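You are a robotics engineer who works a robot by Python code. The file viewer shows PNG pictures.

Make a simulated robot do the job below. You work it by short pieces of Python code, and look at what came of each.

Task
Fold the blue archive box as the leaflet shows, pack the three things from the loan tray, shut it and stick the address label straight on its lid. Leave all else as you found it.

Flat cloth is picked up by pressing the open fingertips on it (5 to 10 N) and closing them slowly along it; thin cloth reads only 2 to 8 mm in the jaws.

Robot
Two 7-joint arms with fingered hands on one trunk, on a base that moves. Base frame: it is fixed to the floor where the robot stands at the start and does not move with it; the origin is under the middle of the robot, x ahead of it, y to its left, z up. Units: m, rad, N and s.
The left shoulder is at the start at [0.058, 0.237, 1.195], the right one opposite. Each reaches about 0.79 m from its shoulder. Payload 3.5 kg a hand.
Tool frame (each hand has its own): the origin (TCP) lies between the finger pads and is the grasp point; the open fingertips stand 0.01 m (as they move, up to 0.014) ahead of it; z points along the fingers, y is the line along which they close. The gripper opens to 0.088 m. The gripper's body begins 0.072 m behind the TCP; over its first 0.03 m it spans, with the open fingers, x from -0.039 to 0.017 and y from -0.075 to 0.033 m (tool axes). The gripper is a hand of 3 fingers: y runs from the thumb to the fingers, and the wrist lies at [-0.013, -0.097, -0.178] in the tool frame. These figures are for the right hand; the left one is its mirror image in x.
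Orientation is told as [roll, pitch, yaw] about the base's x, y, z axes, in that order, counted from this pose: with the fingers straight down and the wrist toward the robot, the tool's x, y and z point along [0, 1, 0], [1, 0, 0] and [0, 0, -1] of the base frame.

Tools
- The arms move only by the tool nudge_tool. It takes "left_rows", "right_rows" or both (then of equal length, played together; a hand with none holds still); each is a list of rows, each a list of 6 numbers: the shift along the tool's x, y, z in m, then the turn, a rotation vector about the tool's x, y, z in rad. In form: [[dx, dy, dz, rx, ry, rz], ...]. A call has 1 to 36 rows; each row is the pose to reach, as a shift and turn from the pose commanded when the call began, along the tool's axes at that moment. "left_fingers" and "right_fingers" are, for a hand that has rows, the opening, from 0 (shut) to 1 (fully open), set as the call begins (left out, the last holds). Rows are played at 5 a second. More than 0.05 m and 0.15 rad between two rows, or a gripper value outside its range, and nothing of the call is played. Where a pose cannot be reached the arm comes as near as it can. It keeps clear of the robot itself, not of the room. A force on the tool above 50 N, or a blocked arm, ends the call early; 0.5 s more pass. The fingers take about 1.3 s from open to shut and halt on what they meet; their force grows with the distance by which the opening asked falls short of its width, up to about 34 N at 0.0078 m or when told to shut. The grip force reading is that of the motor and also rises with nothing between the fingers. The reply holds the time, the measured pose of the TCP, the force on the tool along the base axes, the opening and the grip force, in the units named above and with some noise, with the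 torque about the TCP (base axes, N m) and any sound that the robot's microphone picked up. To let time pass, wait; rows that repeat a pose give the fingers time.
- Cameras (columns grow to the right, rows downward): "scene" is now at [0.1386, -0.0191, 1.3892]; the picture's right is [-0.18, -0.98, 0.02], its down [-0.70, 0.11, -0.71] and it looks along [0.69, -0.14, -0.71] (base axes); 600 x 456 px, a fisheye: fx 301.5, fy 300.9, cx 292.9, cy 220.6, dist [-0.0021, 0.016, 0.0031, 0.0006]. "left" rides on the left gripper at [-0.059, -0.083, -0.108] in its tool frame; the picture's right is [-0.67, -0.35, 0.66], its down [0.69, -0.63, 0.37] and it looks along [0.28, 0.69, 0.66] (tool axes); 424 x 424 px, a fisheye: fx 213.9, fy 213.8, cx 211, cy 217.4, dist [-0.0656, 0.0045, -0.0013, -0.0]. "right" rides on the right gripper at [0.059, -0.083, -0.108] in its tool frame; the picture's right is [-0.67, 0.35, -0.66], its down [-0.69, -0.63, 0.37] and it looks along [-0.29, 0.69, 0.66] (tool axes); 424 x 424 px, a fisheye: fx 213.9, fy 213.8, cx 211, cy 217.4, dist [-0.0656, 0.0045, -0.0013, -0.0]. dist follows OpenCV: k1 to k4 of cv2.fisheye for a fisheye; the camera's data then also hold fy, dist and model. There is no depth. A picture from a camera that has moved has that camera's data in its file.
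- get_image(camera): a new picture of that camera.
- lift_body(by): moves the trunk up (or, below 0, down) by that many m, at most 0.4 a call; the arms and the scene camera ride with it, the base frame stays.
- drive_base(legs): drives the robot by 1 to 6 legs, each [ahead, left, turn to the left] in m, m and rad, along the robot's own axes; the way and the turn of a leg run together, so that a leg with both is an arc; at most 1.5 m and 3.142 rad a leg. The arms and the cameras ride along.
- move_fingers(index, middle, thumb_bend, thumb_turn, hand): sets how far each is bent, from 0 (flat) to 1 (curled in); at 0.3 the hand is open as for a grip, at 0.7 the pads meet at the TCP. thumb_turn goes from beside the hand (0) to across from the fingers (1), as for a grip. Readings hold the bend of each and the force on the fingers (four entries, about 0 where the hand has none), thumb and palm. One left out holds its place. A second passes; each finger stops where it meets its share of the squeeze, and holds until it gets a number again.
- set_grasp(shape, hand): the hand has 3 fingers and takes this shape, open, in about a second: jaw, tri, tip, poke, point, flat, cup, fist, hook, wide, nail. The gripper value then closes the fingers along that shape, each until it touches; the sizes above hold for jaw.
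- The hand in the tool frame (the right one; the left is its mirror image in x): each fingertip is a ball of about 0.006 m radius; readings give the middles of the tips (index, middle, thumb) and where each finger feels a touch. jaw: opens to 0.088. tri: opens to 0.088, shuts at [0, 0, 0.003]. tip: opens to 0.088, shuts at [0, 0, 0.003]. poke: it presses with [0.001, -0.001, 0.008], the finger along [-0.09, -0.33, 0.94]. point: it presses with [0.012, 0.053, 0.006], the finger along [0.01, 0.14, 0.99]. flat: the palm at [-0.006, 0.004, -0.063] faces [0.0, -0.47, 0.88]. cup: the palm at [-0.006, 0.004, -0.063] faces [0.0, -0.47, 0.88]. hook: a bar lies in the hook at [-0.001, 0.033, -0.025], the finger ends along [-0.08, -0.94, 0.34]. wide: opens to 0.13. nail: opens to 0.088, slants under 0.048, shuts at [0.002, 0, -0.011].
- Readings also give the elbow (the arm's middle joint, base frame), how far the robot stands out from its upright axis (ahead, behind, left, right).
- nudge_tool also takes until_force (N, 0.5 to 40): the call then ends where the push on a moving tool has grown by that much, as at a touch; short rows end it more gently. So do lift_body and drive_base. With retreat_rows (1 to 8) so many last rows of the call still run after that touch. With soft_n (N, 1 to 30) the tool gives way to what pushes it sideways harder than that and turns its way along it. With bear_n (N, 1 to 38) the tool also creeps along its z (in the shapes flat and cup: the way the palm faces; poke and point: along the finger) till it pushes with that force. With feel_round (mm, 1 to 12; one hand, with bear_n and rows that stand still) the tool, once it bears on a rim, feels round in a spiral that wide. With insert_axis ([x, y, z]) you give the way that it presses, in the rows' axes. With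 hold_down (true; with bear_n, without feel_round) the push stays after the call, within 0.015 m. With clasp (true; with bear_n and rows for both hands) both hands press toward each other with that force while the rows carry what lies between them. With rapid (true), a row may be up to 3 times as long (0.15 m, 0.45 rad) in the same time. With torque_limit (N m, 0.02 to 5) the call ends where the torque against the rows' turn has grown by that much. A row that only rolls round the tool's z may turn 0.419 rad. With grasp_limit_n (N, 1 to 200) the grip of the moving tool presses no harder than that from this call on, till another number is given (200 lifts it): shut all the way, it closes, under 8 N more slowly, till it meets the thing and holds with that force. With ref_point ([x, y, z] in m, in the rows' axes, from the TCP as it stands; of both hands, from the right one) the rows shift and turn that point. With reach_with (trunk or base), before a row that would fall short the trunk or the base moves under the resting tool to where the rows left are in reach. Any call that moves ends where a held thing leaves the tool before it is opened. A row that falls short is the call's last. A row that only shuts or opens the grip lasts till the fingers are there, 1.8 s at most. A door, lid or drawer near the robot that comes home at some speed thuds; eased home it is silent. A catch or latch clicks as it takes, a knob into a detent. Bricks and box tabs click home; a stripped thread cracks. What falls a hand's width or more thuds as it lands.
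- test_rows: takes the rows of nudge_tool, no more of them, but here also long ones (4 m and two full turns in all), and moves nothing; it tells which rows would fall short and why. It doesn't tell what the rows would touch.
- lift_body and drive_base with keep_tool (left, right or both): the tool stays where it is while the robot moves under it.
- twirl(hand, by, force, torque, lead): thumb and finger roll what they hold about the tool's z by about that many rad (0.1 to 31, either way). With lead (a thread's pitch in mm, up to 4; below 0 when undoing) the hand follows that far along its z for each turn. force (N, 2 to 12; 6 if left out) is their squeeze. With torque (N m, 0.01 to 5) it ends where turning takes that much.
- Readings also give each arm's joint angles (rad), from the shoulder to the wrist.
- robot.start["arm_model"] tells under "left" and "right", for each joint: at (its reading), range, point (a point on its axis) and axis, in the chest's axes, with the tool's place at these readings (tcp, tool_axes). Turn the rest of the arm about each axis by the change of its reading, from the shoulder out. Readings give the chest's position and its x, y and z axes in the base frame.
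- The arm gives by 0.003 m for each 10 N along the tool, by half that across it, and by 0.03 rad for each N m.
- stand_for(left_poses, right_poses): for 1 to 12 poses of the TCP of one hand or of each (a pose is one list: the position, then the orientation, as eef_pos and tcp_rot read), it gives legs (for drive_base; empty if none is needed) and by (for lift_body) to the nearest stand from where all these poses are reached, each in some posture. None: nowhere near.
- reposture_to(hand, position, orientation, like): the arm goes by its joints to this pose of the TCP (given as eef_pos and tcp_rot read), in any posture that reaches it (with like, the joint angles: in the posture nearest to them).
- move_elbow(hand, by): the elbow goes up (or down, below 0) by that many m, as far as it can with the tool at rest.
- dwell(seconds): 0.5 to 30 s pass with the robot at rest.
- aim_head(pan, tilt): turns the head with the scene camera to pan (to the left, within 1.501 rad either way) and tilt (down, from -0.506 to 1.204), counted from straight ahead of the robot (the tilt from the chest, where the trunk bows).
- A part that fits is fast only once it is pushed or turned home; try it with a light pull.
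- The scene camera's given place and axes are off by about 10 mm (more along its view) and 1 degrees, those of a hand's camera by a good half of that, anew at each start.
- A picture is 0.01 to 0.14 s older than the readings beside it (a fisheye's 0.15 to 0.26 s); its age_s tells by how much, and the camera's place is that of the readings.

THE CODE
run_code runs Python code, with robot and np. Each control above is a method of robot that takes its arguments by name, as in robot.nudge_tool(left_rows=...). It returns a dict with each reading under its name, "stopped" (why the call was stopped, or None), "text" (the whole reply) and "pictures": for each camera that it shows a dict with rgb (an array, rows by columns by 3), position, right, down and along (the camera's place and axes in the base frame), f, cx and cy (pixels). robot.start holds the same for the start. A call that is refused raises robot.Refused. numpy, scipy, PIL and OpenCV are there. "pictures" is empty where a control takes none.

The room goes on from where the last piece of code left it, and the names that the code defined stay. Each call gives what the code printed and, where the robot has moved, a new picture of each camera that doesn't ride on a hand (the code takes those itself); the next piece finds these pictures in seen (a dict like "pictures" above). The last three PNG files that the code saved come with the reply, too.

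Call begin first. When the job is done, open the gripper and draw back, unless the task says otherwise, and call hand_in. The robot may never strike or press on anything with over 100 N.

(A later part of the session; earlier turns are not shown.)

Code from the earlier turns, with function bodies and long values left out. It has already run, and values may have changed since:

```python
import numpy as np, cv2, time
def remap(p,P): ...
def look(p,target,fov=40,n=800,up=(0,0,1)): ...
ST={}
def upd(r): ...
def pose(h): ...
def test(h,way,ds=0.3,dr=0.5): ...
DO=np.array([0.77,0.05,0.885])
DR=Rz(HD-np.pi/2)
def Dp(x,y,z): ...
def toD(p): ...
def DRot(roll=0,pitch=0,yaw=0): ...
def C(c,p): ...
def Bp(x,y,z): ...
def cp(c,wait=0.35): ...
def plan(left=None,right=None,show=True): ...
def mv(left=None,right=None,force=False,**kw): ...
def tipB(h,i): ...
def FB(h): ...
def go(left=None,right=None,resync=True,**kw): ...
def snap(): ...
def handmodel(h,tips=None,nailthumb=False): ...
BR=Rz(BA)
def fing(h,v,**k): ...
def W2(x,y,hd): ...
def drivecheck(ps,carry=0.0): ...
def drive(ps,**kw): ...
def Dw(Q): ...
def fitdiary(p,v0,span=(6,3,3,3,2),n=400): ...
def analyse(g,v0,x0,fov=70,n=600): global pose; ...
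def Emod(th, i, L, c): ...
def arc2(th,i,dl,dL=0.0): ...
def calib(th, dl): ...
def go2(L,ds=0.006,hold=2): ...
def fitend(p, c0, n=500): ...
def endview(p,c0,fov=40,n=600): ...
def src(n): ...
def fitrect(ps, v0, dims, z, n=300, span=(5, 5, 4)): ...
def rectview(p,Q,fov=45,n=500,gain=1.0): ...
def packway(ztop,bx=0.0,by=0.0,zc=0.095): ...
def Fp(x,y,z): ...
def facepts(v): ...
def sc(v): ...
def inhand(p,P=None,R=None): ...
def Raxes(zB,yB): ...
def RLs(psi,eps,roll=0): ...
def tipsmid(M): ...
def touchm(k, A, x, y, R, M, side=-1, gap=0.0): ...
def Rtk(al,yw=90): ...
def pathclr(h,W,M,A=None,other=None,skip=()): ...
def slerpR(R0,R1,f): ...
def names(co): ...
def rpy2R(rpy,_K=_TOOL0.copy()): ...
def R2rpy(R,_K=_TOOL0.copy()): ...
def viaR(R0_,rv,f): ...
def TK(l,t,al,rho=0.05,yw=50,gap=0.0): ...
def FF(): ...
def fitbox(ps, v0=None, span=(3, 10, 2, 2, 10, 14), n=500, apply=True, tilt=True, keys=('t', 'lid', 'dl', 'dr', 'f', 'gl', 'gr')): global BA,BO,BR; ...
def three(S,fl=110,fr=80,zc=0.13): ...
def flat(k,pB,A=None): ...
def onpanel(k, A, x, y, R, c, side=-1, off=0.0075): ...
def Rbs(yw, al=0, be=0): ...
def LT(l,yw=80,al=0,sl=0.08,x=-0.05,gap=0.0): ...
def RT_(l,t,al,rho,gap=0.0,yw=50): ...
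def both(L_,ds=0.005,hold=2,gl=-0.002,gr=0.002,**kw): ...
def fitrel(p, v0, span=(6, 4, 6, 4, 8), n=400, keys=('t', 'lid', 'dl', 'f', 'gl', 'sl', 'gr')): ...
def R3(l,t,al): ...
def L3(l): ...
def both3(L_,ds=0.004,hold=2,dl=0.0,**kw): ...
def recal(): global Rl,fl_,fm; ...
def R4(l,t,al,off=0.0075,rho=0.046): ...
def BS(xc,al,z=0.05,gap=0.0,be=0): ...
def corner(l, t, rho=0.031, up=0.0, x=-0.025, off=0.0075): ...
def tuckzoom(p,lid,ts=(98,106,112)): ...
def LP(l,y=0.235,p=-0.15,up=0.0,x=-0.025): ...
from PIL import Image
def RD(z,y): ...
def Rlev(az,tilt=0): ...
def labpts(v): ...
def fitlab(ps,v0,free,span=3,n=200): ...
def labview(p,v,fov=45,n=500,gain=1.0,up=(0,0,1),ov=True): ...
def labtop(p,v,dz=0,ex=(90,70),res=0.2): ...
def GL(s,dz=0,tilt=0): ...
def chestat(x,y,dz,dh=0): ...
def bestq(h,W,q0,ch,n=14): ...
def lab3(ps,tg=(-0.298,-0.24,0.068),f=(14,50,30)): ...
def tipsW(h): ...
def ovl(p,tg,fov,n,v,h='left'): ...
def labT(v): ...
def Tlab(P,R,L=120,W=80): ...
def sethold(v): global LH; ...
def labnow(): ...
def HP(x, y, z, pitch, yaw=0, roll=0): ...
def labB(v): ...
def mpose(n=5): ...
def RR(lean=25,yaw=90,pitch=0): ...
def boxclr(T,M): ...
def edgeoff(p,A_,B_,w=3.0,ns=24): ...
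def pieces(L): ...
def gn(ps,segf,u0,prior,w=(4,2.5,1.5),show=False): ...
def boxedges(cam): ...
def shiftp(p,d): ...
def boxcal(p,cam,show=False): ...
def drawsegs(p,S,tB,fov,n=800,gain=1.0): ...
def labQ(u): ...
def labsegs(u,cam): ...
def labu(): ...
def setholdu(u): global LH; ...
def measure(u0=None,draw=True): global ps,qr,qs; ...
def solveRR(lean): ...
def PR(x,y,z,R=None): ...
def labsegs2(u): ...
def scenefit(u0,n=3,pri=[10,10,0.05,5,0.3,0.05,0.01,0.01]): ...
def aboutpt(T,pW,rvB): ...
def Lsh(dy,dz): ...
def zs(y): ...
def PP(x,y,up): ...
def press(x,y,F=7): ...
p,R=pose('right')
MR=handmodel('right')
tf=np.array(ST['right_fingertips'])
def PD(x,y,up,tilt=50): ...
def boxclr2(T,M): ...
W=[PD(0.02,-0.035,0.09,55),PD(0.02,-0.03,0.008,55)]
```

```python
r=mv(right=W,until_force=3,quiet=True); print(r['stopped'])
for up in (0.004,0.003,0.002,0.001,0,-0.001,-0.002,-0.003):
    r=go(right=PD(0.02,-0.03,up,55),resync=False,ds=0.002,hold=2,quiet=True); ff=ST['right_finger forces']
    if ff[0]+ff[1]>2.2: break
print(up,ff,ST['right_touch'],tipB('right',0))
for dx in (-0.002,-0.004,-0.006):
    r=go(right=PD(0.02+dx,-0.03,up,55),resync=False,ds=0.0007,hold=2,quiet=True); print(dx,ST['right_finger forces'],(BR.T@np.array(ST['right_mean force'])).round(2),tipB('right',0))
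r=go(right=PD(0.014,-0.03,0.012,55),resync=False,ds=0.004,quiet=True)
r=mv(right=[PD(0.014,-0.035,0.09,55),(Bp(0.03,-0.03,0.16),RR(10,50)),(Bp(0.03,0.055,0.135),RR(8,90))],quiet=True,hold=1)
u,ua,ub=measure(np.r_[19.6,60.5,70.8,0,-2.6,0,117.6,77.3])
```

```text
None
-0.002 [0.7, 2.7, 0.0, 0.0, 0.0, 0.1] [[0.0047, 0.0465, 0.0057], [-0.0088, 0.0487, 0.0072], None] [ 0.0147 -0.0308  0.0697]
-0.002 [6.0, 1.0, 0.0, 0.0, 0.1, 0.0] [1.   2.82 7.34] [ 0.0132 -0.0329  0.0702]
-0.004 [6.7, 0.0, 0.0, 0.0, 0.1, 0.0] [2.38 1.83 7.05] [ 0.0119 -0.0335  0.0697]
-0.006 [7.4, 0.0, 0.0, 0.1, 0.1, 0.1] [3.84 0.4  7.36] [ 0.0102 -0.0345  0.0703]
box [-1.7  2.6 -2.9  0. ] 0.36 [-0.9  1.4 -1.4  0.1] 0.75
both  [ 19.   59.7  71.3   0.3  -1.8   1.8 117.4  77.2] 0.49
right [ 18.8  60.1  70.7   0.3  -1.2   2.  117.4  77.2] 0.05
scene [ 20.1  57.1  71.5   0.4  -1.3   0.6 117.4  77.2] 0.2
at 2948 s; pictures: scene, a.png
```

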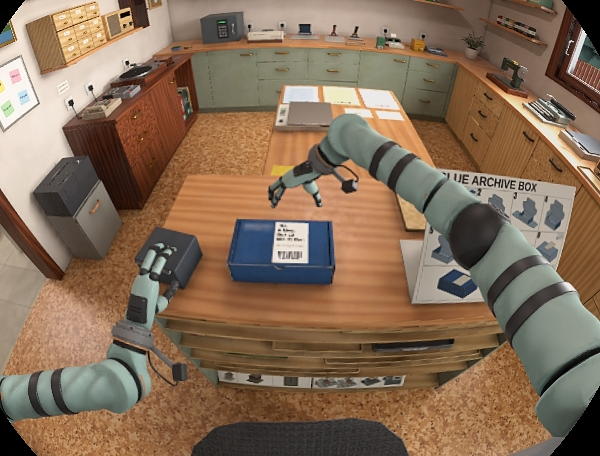

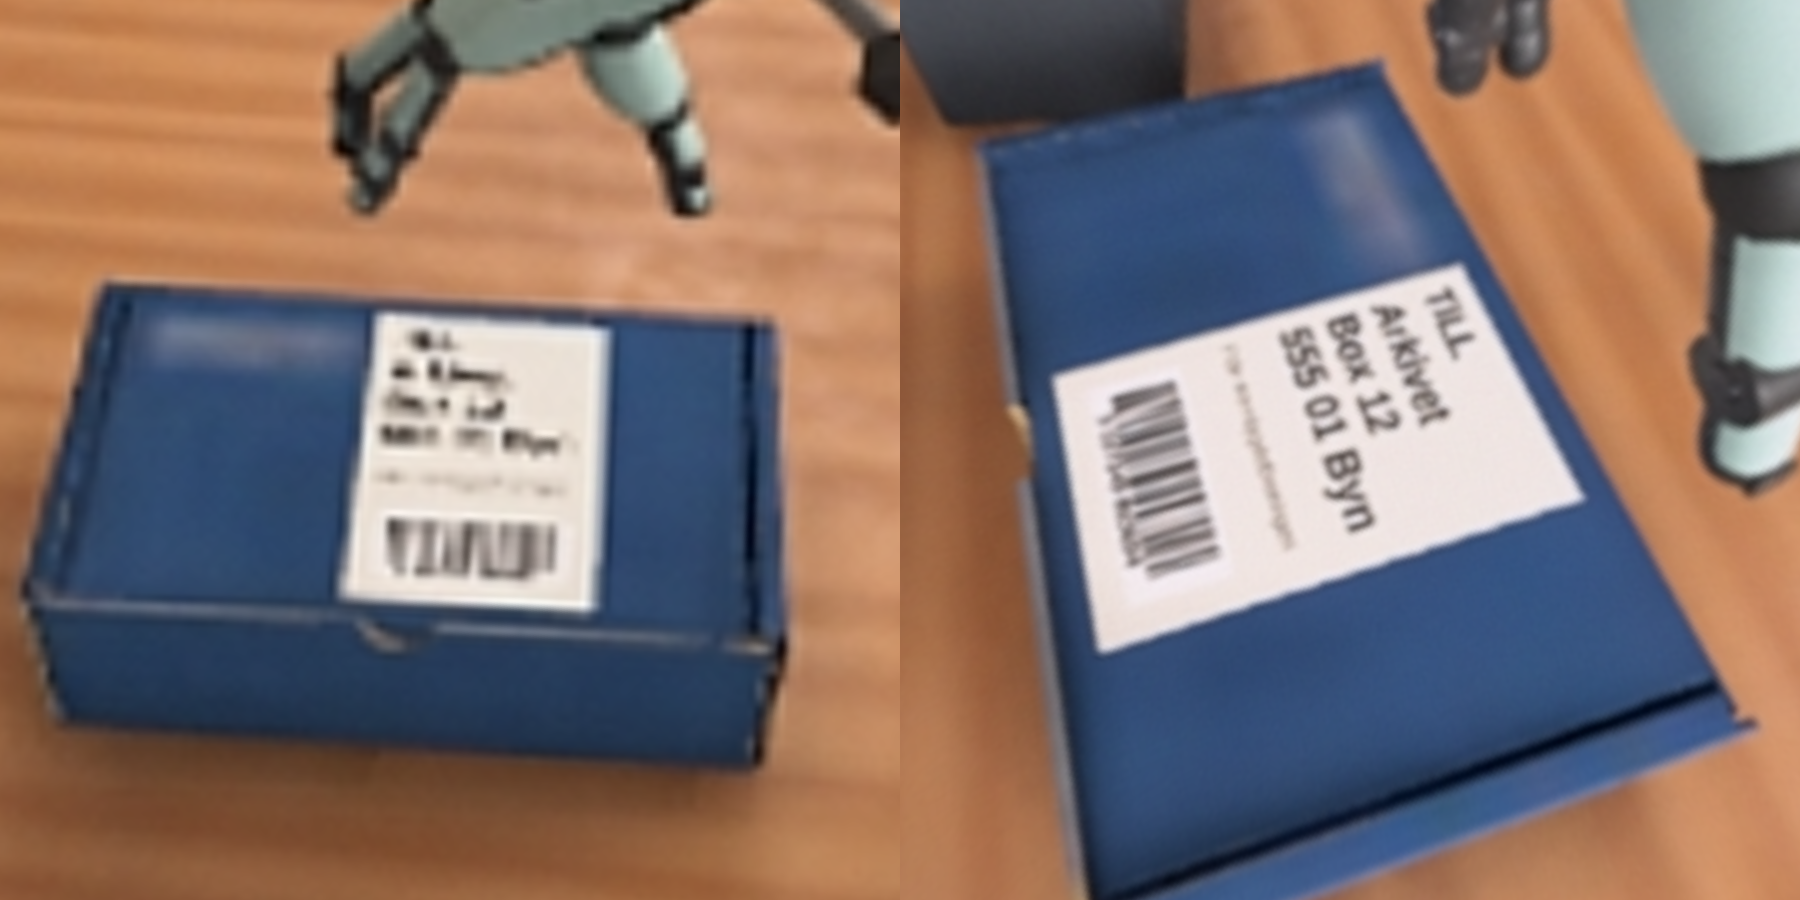

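```python
r=mv(right=[(Bp(0.03,-0.02,0.19),RR(15,60)),(Bp(0.10,-0.12,0.21),RR(20,40))],quiet=True)
r=fing('left',1.0,hold=4,quiet=True)
g=[W2(0.03,-0.90,1.57)]; print(drivecheck(g))
r=drive(g)
upd(robot.dwell(seconds=15))
r=upd(robot.aim_head(pan=-0.1,tilt=0.55))
ps=snap()
Image.fromarray(cv2.resize(ps[0]['rgb'],(1200,912),interpolation=cv2.INTER_CUBIC)).save('a.png')
Image.fromarray(cv2.resize(np.asarray(robot.start['pictures']['scene']['rgb']),(1200,912),interpolation=cv2.INTER_CUBIC)).save('b.png')
for h in ('left','right'): print(h,toD(pose(h)[0]),ST[h+'_width'])
```

```text
[{'leaflet': 0.209, 'holder': 0.136, 'box': 0.144, 'base': 0.095}]
base D [ 0.031 -0.908  1.574] None
left [-0.1704 -0.5223  0.1886] 0.0834
right [ 0.105  -0.4879  0.2072] 0.0805
at 2973 s; pictures: scene, a.png, b.png
```

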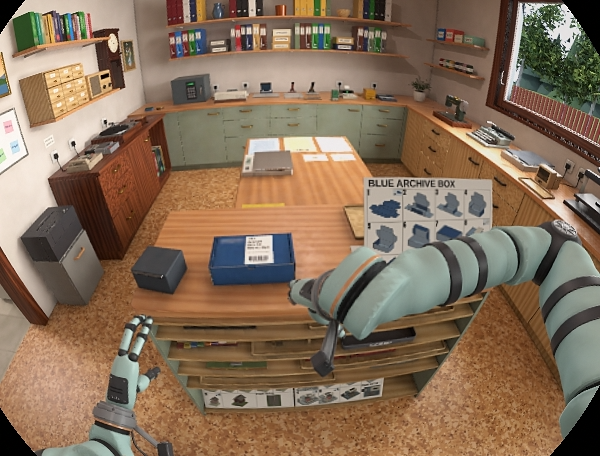

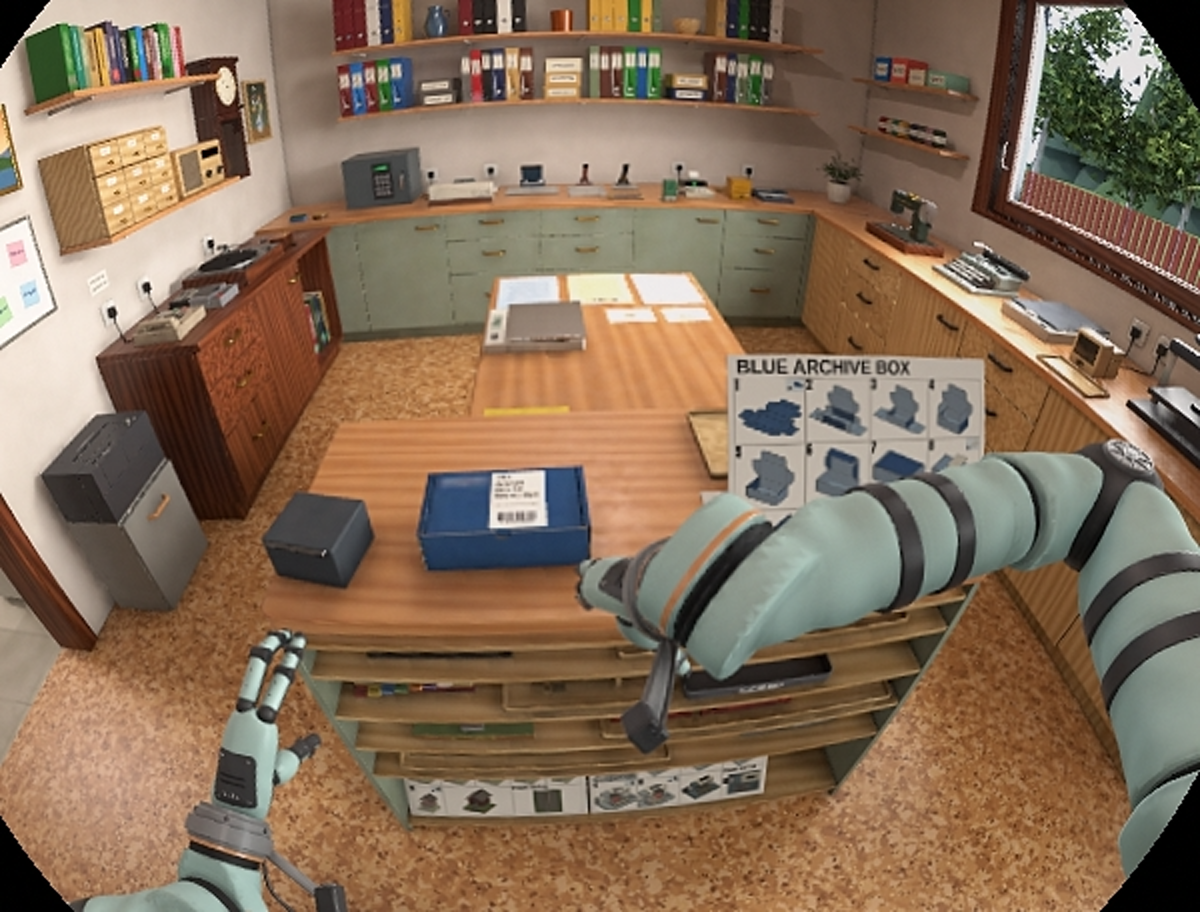

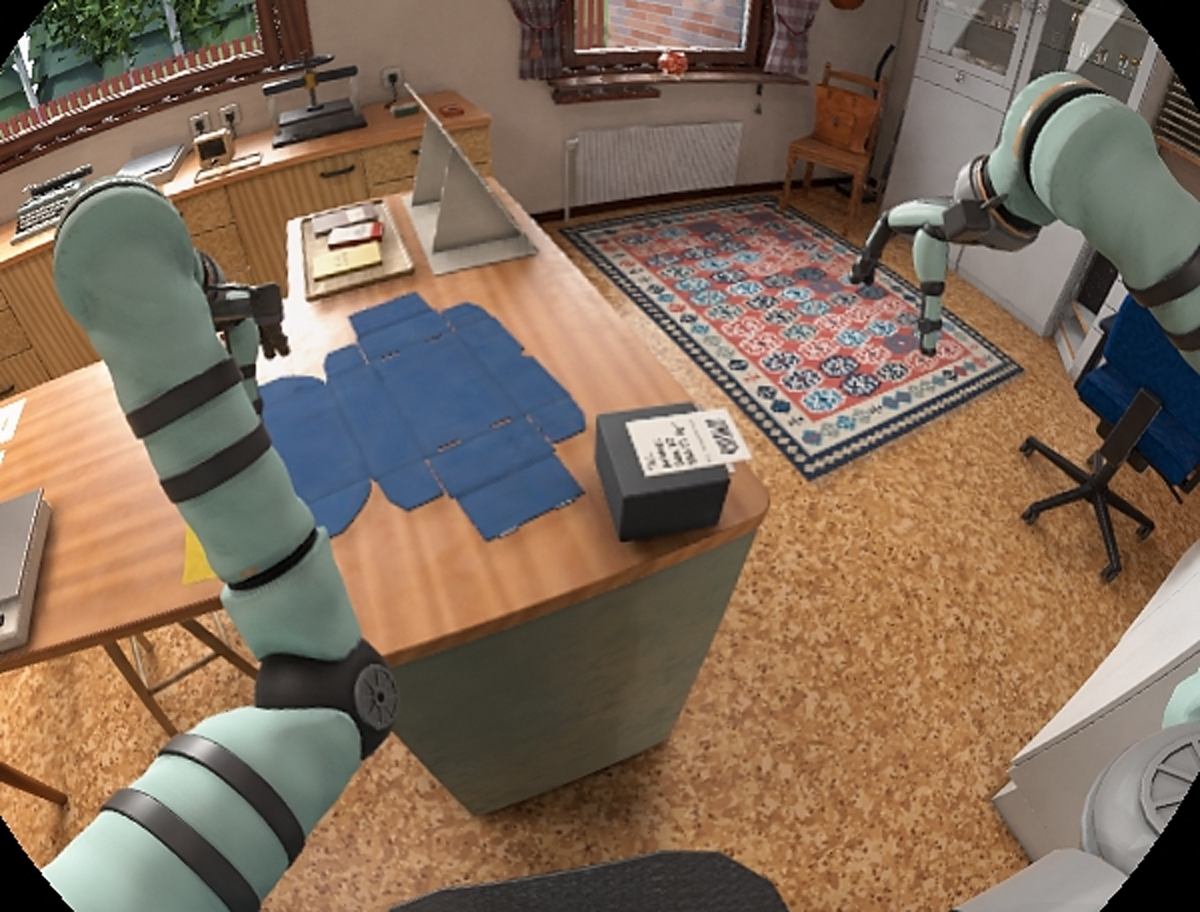

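```python
r=mv(right=(Dp(0.22,-0.60,0.05),DRot(0,-0.4,0.3)),quiet=True) if 'every row' in test('right',(Dp(0.22,-0.60,0.05),DRot(0,-0.4,0.3)),0.03,0.14) else None
p1=cp('scene',0.4); p0=C('scene',robot.start['pictures']['scene'])
def topD(p,z=0.0,res=0.0012):
    X,Y=np.meshgrid(np.arange(-0.42,0.78,res),np.arange(0.25,-0.36,-res)); im=remap(p,DO+np.dstack([X,Y,np.full_like(X,z)])@DR.T).copy()
    for x in np.arange(-0.4,0.78,0.1): cv2.line(im,(int((x+0.42)/res),0),(int((x+0.42)/res),im.shape[0]),(255,255,0),1)
    for y in np.arange(-0.3,0.25,0.1): cv2.line(im,(0,int((0.25-y)/res)),(im.shape[1],int((0.25-y)/res)),(255,255,0),1)
    return im
Image.fromarray(np.vstack([topD(p0),topD(p1)])).save('a.png')
Image.fromarray(look(p1,Bp(0,0,0.05),22,800)).save('b.png')
```

```text
at 2975 s; pictures: scene, a.png, b.png
```

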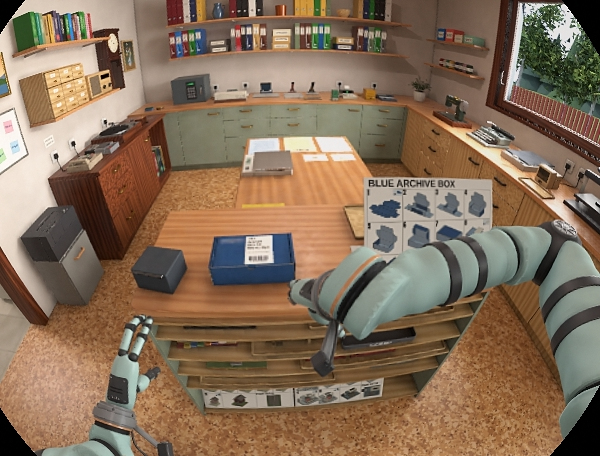

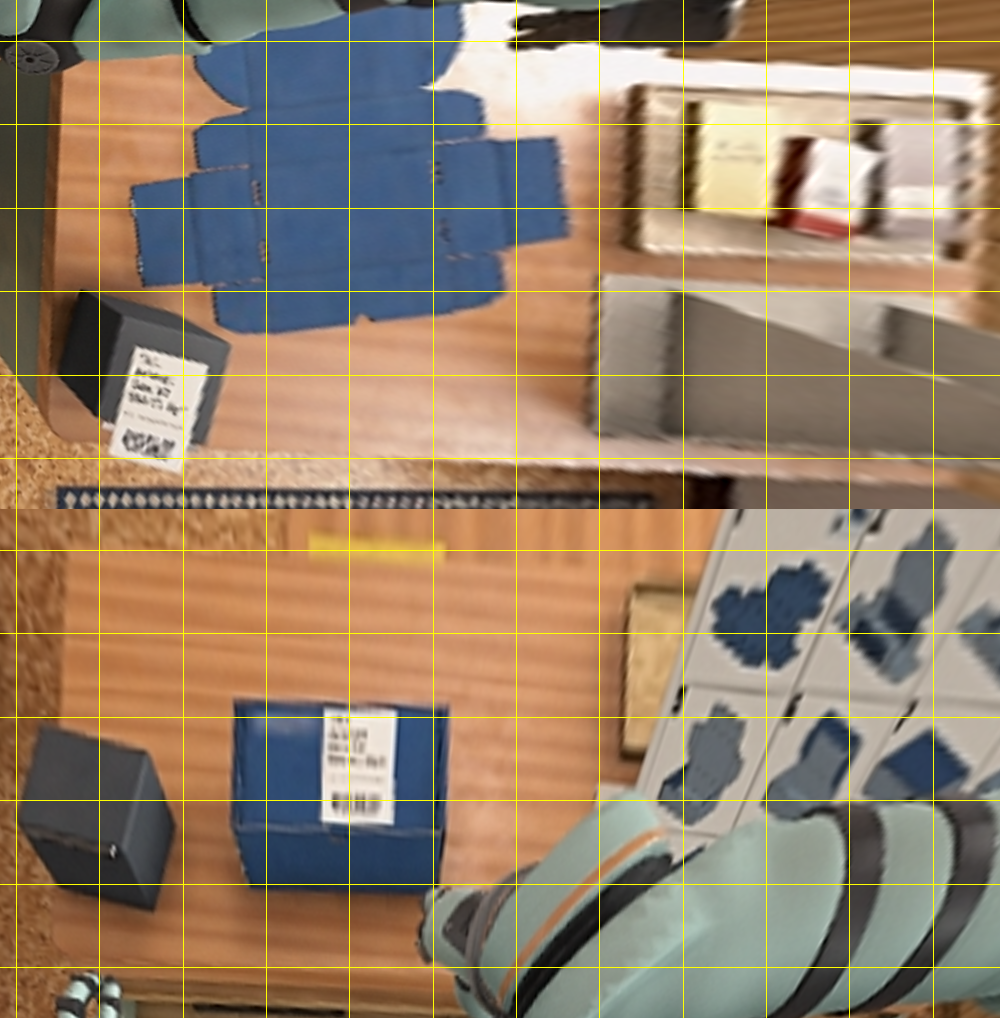

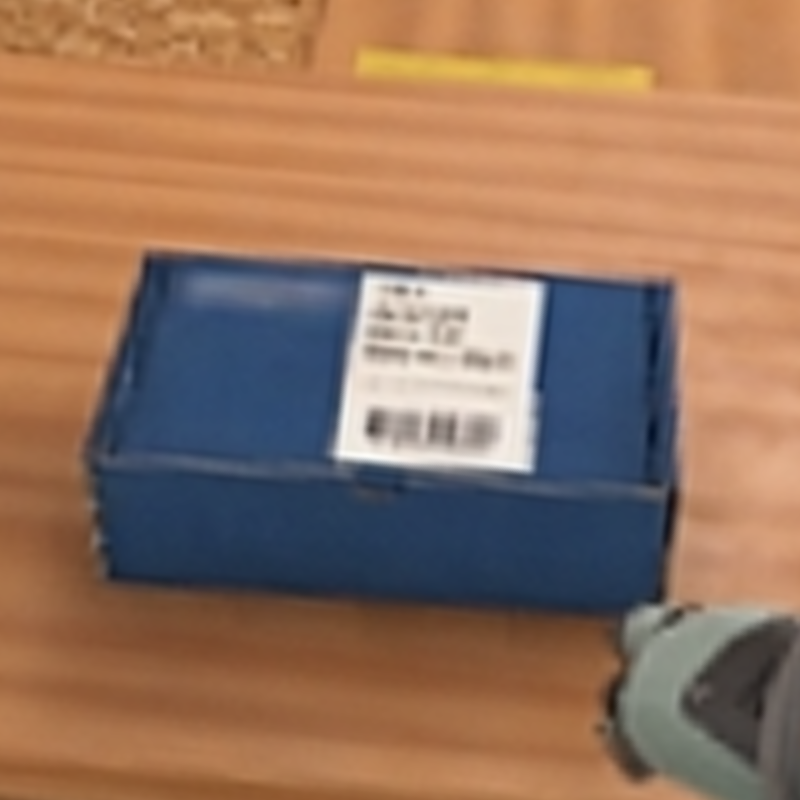

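Request:
hand_in()

```text
Handed in.
```

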